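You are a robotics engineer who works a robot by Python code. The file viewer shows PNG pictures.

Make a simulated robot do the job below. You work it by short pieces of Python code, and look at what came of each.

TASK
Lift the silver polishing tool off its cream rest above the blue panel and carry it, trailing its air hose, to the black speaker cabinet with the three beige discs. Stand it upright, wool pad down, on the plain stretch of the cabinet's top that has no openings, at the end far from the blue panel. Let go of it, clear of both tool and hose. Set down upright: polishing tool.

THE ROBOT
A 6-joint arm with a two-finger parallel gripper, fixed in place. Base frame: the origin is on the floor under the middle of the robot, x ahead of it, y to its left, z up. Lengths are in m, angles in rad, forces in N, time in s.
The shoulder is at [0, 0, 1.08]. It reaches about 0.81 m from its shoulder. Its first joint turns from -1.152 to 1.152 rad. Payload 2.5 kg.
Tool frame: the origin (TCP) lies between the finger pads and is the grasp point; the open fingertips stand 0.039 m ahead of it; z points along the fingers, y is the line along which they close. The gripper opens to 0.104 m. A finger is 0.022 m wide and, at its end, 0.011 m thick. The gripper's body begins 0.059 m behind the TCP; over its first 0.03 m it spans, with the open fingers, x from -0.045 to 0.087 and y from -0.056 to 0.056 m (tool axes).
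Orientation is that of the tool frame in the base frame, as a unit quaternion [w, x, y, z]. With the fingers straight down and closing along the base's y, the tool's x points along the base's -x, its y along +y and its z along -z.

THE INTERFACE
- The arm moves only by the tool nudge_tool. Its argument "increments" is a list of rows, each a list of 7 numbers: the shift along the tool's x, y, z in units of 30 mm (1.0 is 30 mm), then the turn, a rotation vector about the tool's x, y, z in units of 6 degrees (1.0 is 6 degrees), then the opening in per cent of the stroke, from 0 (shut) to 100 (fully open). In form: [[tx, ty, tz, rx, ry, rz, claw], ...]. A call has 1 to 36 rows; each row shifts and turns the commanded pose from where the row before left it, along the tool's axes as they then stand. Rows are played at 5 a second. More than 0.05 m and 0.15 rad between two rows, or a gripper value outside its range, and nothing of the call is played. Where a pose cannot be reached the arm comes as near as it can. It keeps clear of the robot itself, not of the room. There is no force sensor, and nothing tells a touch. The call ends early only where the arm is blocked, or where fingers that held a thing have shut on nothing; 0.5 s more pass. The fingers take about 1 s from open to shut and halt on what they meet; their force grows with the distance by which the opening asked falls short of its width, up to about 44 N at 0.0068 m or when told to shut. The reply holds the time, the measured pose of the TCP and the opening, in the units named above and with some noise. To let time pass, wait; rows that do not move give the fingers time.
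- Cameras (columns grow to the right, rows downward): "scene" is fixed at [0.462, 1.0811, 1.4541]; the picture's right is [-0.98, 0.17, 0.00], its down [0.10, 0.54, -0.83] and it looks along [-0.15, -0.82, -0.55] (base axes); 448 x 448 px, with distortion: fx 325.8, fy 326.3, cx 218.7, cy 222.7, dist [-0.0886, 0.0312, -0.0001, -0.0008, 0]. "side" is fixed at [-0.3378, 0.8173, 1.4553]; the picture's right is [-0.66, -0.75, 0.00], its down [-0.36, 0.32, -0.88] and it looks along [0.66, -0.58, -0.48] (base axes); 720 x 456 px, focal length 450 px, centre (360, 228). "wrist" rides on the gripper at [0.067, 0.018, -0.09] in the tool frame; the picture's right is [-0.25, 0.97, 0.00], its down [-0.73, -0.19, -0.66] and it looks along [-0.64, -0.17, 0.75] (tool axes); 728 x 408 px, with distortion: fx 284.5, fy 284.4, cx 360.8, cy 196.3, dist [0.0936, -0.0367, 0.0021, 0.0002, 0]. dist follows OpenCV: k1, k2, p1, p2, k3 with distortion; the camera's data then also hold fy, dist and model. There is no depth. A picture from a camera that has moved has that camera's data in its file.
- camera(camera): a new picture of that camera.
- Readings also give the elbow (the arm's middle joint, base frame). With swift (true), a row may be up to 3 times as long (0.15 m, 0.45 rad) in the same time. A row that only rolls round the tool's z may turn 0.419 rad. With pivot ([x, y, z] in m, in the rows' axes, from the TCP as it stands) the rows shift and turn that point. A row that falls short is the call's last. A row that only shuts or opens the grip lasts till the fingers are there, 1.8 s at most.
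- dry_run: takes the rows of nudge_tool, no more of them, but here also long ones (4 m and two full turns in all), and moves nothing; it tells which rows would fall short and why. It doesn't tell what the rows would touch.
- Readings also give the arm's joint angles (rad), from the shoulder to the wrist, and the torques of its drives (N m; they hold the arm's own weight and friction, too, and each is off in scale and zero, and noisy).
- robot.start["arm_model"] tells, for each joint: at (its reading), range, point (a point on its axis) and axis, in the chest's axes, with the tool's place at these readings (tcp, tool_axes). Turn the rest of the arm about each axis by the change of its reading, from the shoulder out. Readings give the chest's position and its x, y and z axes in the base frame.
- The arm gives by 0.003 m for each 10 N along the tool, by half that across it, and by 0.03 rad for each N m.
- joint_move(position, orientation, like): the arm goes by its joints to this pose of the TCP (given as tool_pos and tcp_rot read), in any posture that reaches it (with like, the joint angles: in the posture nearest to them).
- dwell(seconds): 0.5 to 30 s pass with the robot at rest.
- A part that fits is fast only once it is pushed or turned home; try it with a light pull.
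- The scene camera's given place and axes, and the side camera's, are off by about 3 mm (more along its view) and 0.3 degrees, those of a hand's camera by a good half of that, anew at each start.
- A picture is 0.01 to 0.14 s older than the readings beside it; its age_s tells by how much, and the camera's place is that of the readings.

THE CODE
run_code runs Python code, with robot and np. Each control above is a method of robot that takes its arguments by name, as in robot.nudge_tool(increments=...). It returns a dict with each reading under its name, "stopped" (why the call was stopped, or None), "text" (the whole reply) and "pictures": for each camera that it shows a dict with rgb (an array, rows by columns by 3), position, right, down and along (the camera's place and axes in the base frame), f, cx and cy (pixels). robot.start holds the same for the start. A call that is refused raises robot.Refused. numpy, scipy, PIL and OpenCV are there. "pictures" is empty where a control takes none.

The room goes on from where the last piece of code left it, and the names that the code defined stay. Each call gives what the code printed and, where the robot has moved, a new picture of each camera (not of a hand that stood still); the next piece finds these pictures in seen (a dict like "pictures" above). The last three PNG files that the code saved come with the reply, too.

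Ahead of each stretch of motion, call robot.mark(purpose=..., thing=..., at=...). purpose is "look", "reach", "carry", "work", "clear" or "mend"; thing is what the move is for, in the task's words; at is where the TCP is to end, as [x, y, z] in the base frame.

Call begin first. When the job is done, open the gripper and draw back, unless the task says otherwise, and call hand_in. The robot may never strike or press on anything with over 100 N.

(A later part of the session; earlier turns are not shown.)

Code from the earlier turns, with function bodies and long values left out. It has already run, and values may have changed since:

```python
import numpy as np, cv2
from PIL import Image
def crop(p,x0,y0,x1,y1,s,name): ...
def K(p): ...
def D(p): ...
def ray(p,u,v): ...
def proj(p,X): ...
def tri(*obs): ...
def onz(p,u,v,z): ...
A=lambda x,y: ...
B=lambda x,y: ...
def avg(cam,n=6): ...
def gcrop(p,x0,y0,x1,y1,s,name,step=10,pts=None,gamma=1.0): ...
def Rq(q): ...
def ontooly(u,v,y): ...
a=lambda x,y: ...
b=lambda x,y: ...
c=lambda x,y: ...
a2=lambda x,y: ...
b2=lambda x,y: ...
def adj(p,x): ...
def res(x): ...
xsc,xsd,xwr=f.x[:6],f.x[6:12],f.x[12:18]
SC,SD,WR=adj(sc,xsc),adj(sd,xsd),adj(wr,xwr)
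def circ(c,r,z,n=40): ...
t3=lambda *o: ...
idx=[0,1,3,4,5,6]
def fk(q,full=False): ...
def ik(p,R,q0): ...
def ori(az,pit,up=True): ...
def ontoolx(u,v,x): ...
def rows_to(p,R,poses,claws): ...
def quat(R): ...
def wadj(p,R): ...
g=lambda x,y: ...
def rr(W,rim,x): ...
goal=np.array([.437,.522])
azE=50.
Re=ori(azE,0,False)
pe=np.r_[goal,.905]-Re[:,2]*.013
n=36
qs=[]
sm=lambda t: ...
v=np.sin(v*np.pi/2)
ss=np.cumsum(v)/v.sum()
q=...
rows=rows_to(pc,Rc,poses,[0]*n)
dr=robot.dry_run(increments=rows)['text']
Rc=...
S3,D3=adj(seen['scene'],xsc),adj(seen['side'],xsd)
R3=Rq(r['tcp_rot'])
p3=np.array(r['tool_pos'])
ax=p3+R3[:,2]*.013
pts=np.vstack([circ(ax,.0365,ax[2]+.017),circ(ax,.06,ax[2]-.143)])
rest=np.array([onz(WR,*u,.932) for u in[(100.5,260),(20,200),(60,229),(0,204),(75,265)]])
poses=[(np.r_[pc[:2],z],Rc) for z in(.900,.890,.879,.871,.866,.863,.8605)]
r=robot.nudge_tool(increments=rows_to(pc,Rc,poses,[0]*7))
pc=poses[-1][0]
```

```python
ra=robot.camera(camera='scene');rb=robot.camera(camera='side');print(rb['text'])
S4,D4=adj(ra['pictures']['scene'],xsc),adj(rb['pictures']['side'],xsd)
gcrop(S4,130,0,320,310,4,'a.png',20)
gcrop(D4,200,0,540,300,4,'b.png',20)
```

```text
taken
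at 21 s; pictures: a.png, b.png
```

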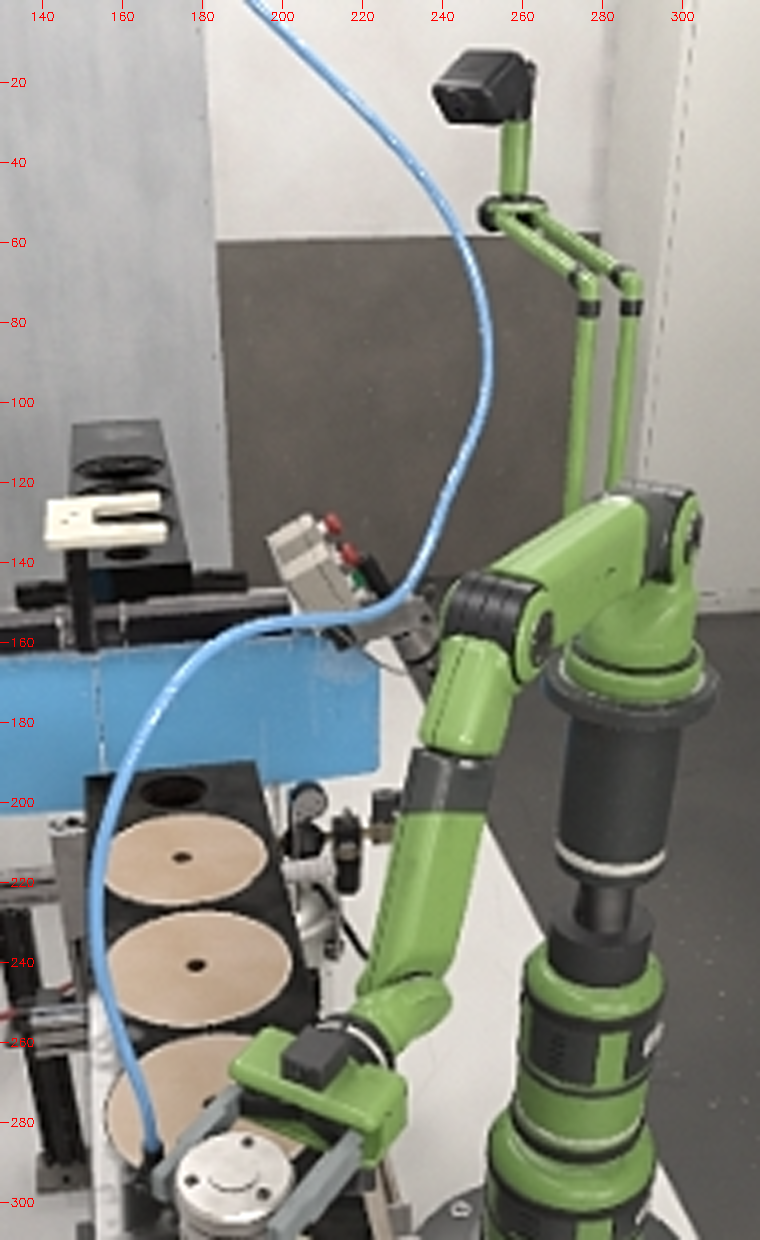

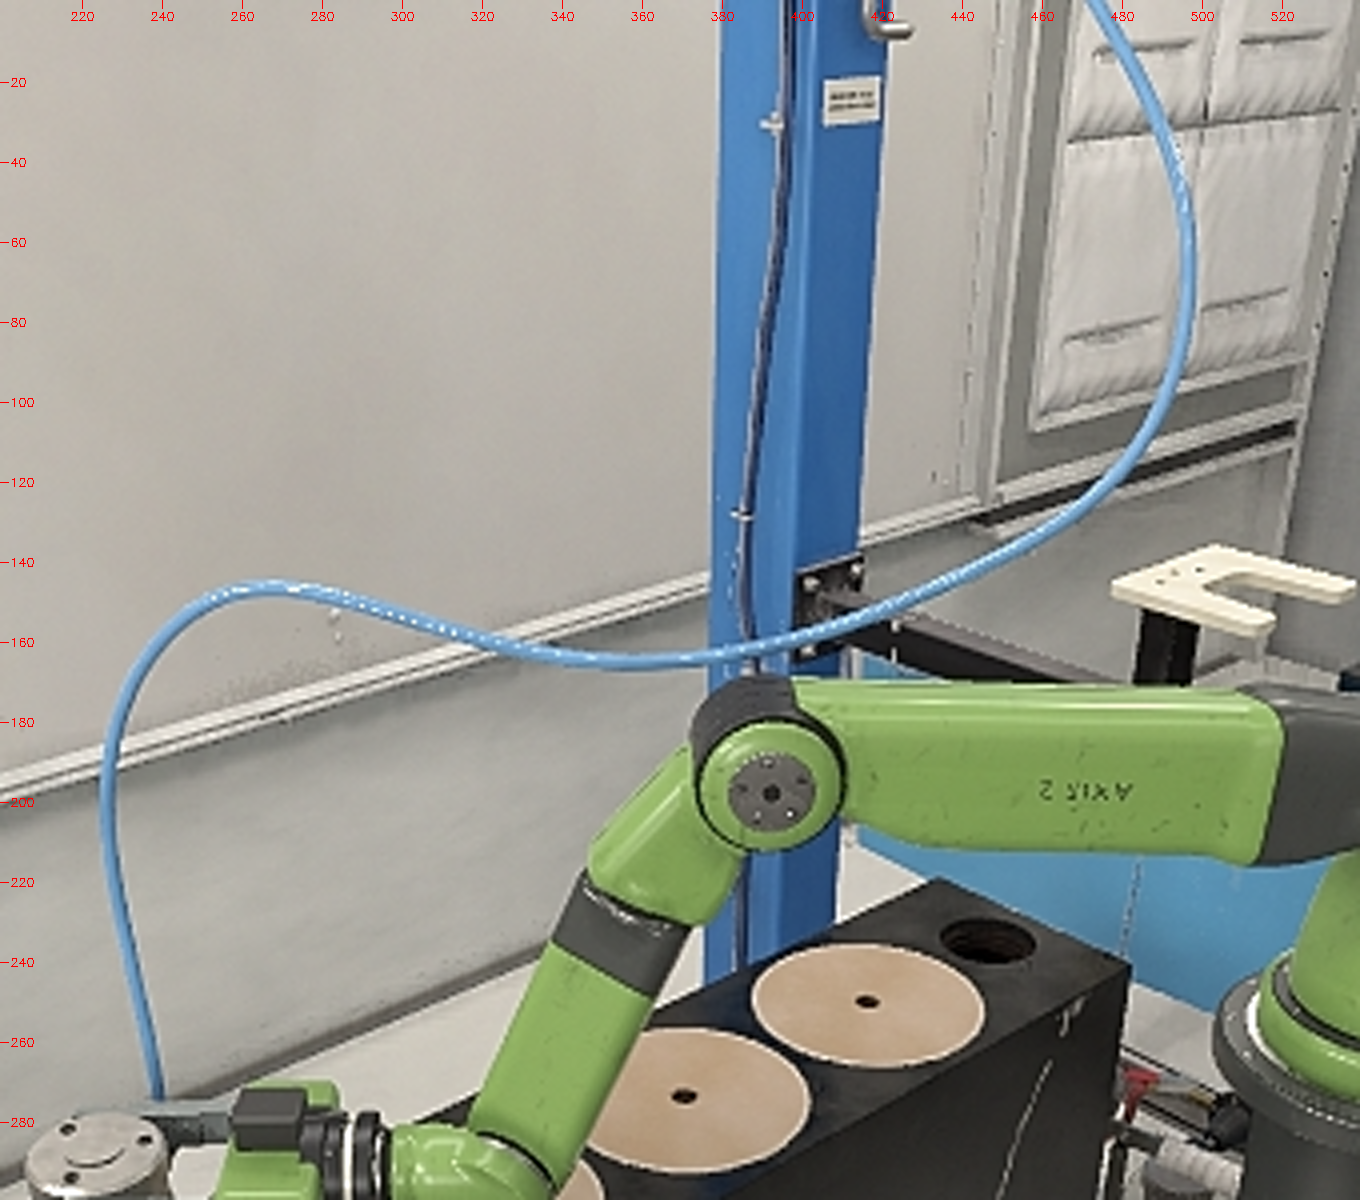

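```python
hs=np.array([(152,1145),(120,1040),(97,930),(105,830),(135,750),(180,680),(240,632),(300,621),(360,617),(405,592),(435,535),(460,470),(487,380),(478,280),(430,190),(350,100)])/4+[129.5,-.5]
hd=np.array([(159,1110),(140,990),(115,890),(107,790),(125,690),(175,625),(230,593),(280,588),(350,602),(450,632),(540,654),(640,663),(740,652),(850,623),(950,580),(1070,515),(1145,435),(1182,340),(1188,230),(1160,120),(1095,0)])/4+[199.5,-.5]
hdd=np.vstack([np.linspace(hd[i],hd[i+1],15,endpoint=False) for i in range(len(hd)-1)])
H=[];last=0
for h in hs:
    e=[tri((S4,*h),(D4,*g_)) for g_ in hdd];er=np.array([x[1][0] for x in e])
    print(h.round(),[(i,e[i][0].round(2).tolist()) for i in range(len(er)) if er[i]<.006 and er[i]<=er[max(0,i-6):i+7].min()]);H.append(e[int(er.argmin())][0])
H=np.array(H);HH=np.vstack([np.linspace(H[i],H[i+1],10) for i in range(len(H)-1)])
q=np.array(r['joint angles'])[idx];p4=np.array(r['tool_pos'])
def armd(q):
    p,R,js=fk(q,True);L=np.vstack([np.linspace(js[1],js[2],20),np.linspace(js[2],js[3],8),np.linspace(js[3],js[4],15)])
    return np.linalg.norm(L[:,None]-HH,axis=2).min().round(3),js[2].round(2)
for back,left,up in[(0,0,0),(.05,0,0),(.09,0,0),(.13,0,0),(.13,.03,0),(.14,.05,0),(.14,.05,.02)]:
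    qq,e=ik(p4-Rc[:,2]*back+Rc[:,1]*left+[0,0,up],Rc,q);print(back,left,up,qq.round(2),round(e,4),armd(qq))
```

```text
[168. 286.] [(0, [0.48, 0.46, 0.86])]
[160. 260.] [(18, [0.5, 0.46, 0.94])]
[154. 232.] [(38, [0.5, 0.46, 1.02])]
[156. 207.] [(53, [0.49, 0.45, 1.08])]
[163. 187.] [(66, [0.47, 0.44, 1.13])]
[174. 170.] [(81, [0.44, 0.42, 1.16])]
[190. 158.] [(102, [0.4, 0.4, 1.17]), (126, [0.4, 0.33, 1.15]), (127, [0.4, 0.33, 1.15]), (160, [0.39, 0.2, 1.09]), (161, [0.39, 0.2, 1.09])]
[204. 155.] [(100, [0.37, 0.42, 1.19]), (113, [0.37, 0.39, 1.18]), (114, [0.37, 0.39, 1.18]), (129, [0.36, 0.35, 1.16]), (130, [0.36, 0.34, 1.16]), (158, [0.35, 0.24, 1.11]), (159, [0.35, 0.24, 1.11])]
[220. 154.] [(90, [0.35, 0.45, 1.2]), (91, [0.35, 0.45, 1.2]), (150, [0.32, 0.3, 1.14])]
[231. 148.] [(105, [0.32, 0.44, 1.21]), (106, [0.32, 0.44, 1.21]), (107, [0.32, 0.44, 1.2]), (108, [0.32, 0.44, 1.2]), (109, [0.32, 0.43, 1.2]), (110, [0.32, 0.43, 1.2]), (111, [0.32, 0.43, 1.2]), (112, [0.32, 0.43, 1.2]), (113, [0.32, 0.43, 1.2]), (120, [0.31, 0.41, 1.19]), (167, [0.28, 0.26, 1.14])]
[238. 133.] [(194, [0.24, 0.17, 1.15])]
[244. 117.] [(214, [0.21, 0.11, 1.17])]
[251.  94.] [(237, [0.17, 0.04, 1.23]), (238, [0.17, 0.04, 1.23])]
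[249.  70.] [(261, [0.17, 0.01, 1.3])]
[237.  47.] [(282, [0.21, -0.01, 1.36])]
[217.  24.] [(299, [0.27, -0.02, 1.42])]
0 0 0 [-0.87  1.41  1.33  0.39 -1.38  0.39] 0.0 (np.float64(0.068), array([0.21, 0.25, 1.11]))
0.05 0 0 [-0.87  1.35  1.58  0.49 -1.62  0.49] 0.0 (np.float64(0.062), array([0.21, 0.25, 1.13]))
0.09 0 0 [-0.87  1.32  1.76  0.57 -1.82  0.57] 0.0 (np.float64(0.061), array([0.21, 0.25, 1.14]))
0.13 0 0 [-0.87  1.31  1.92  0.68 -2.03  0.68] 0.0 (np.float64(0.06), array([0.21, 0.25, 1.14]))
0.13 0.03 0 [-0.96  1.31  1.91  0.76 -2.02  0.68] 0.0 (np.float64(0.089), array([0.19, 0.27, 1.14]))
0.14 0.05 0 [-1.03  1.31  1.94  0.85 -2.06  0.71] 0.0 (np.float64(0.11), array([0.17, 0.28, 1.14]))
0.14 0.05 0.02 [-1.03  1.24  1.98  0.84 -2.04  0.69] 0.0 (np.float64(0.11), array([0.17, 0.27, 1.16]))
at 21 s; pictures: none, as the robot has not moved
```

```python
pend=p4-Rc[:,2]*.14+Rc[:,1]*.055+[0,0,.02]
robot.mark(purpose='clear',thing='polishing tool',at=pend.tolist())
r=robot.nudge_tool(increments=[[0,0,0,0,0,0,88]]);print(r['text'])
```

```text
time_s: 22.1
tool_pos: [0.4294, 0.5127, 0.8609]
tcp_rot: [0.641, -0.298, 0.641, 0.298]
opening: 0.091
joint angles: [-0.874, 1.429, 0.0, 1.316, 0.4, -1.391, 0.391]
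joint torques: [-0.5, -15.03, -1.06, -3.06, 0.06, -0.93, -0.05]
elbow: [0.2097, 0.2572, 1.1018]
joints allow a turn about the tool's z of: [2.618, -3.316]
chest position: [0.0005, -0.0008, 1.0806]
chest axes: [[1.0, 0.0, 0.0], [0.0, 1.0, 0.0], [0.0, 0.0, 1.0]]
at 22 s; pictures: scene, wrist, side
```

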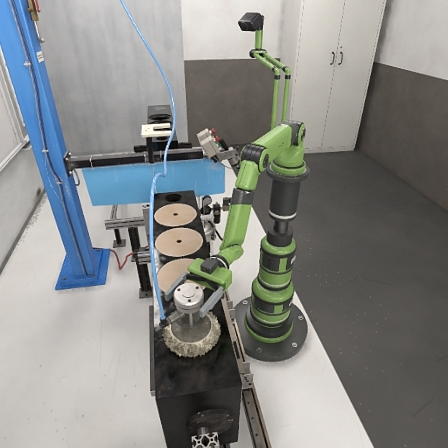

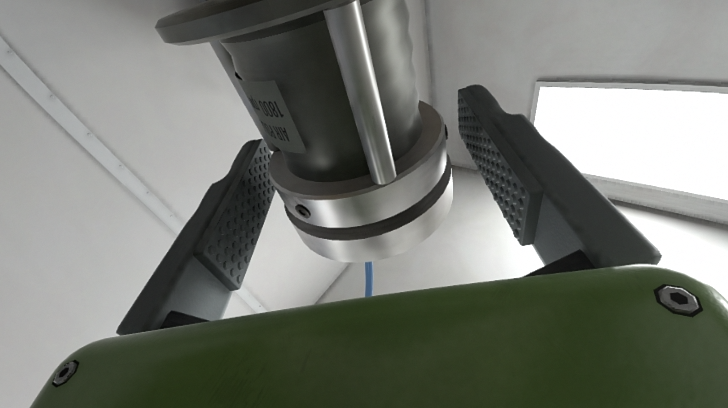

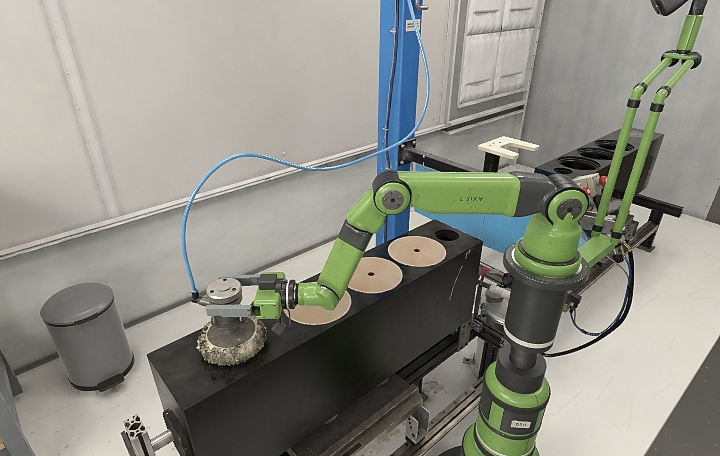

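```python
old=dict(seen)
new={k:robot.camera(camera=k)['pictures'][k] for k in('scene','side','wrist')}
up=lambda im,s:cv2.resize(im,None,fx=s,fy=s,interpolation=cv2.INTER_CUBIC)
Image.fromarray(up(np.hstack([x['rgb'][240:380,140:250] for x in(S4,old['scene'],new['scene'])]),4)).save('a.png')
Image.fromarray(up(np.hstack([x['rgb'][250:380,170:300] for x in(D4,old['side'],new['side'])]),4)).save('b.png')
Image.fromarray(new['wrist']['rgb']).save('c.png')
```

```text
at 26 s; pictures: a.png, b.png, c.png
```

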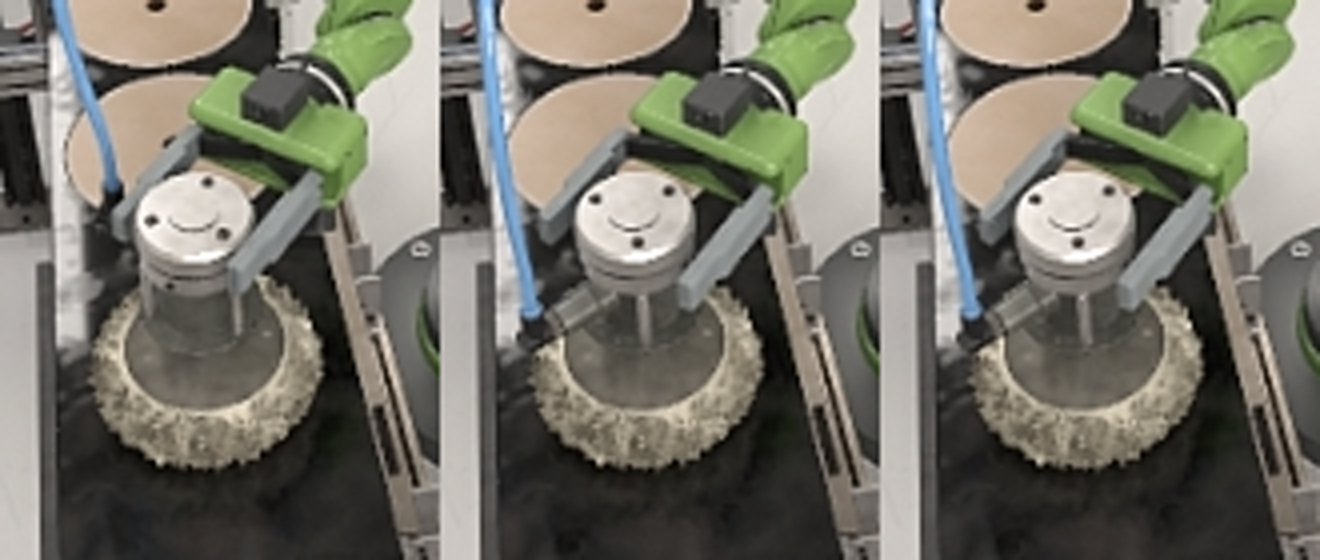

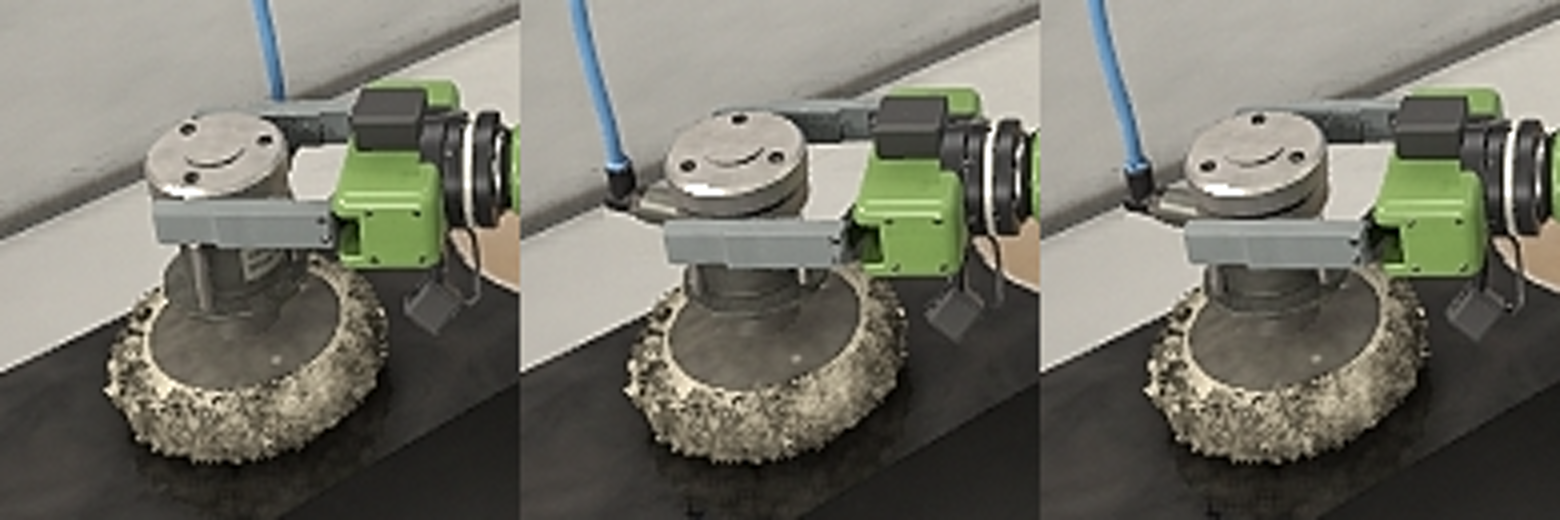

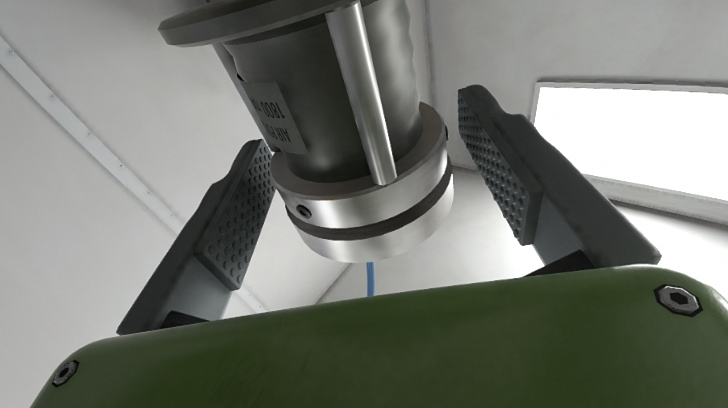

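```python
n=9;ss=(1-np.cos(np.pi*np.arange(1,n+1)/n))/2
poses=[(pc-Rc[:,2]*.15*s+np.array([0,0,.045*s*s]),Rc) for s in ss]
rows=rows_to(pc,Rc,poses,[94]+[100]*(n-1))
dr=robot.dry_run(increments=rows)['text'];print(dr)
if 'every row' in dr:
    robot.mark(purpose='clear',thing='polishing tool',at=poses[-1][0].tolist())
    r=robot.nudge_tool(increments=rows);pc=poses[-1][0];print(r['text'])
    S5=adj(robot.camera(camera='scene')['pictures']['scene'],xsc);D5=adj(robot.camera(camera='side')['pictures']['side'],xsd)
    pts=np.vstack([circ([.436,.521],.0365,.886),circ([.436,.521],.053,.768)])
    gcrop(S5,135,200,275,410,5,'a.png',20,pts,.8);gcrop(D5,135,220,345,420,5,'b.png',20,pts,.8)
```

```text
every row is in reach
time_s: 30.1
tool_pos: [0.3314, 0.3954, 0.9031]
tcp_rot: [0.641, -0.298, 0.641, 0.297]
opening: 0.104
joint angles: [-0.876, 1.197, 0.0, 2.079, 0.73, -2.11, 0.723]
joint torques: [-1.41, -13.07, -0.96, -1.0, 0.05, -0.86, 0.03]
elbow: [0.2031, 0.2451, 1.1741]
joints allow a turn about the tool's z of: [2.269, -3.665]
chest position: [0.0005, -0.0008, 1.0806]
chest axes: [[1.0, 0.0, 0.0], [0.0, 1.0, 0.0], [0.0, 0.0, 1.0]]
at 30 s; pictures: scene, wrist, side, a.png, b.png
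```

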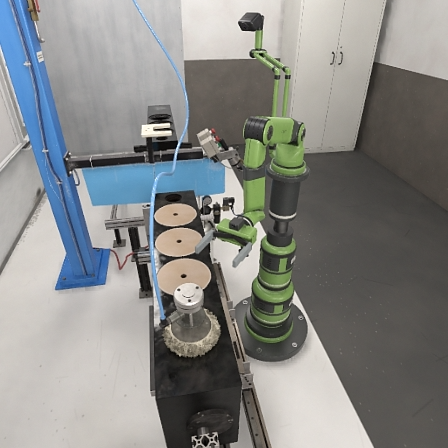

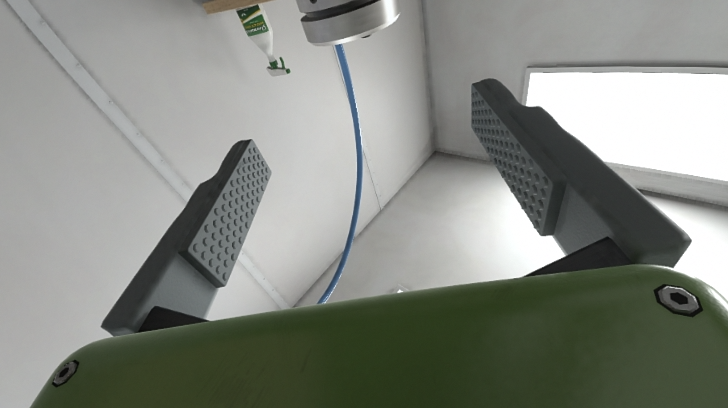

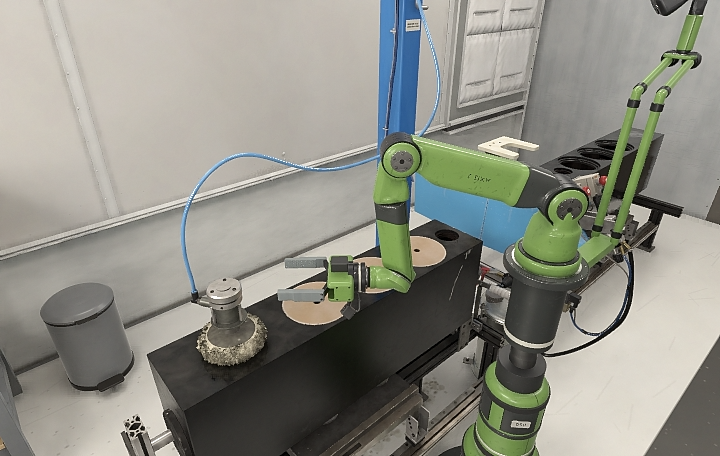

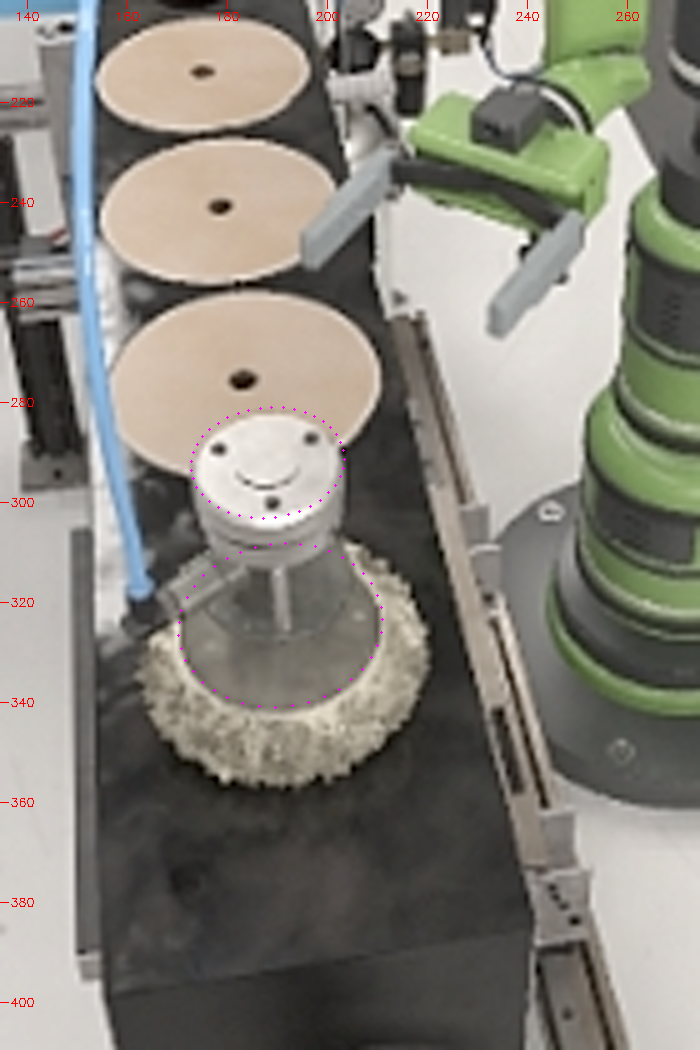

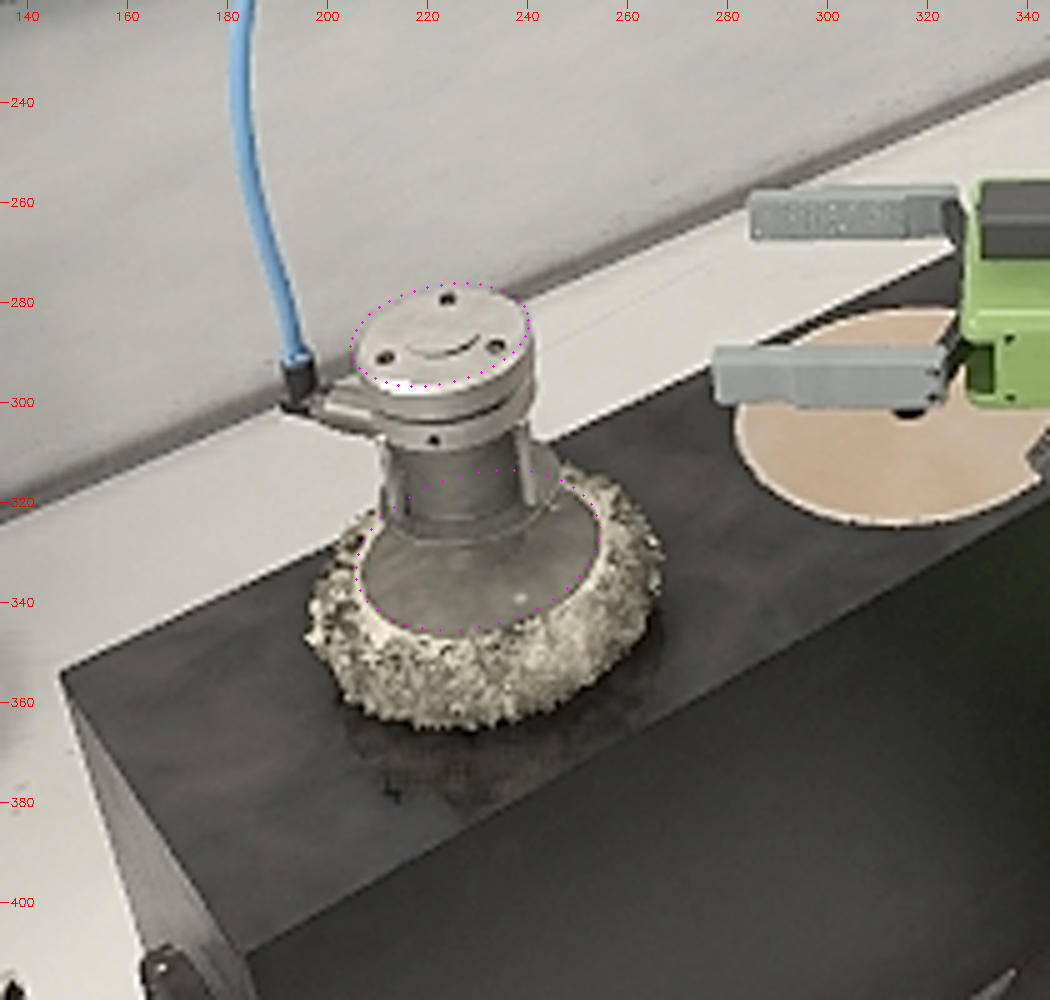

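Request:
hand_in()

```text
Handed in.
```

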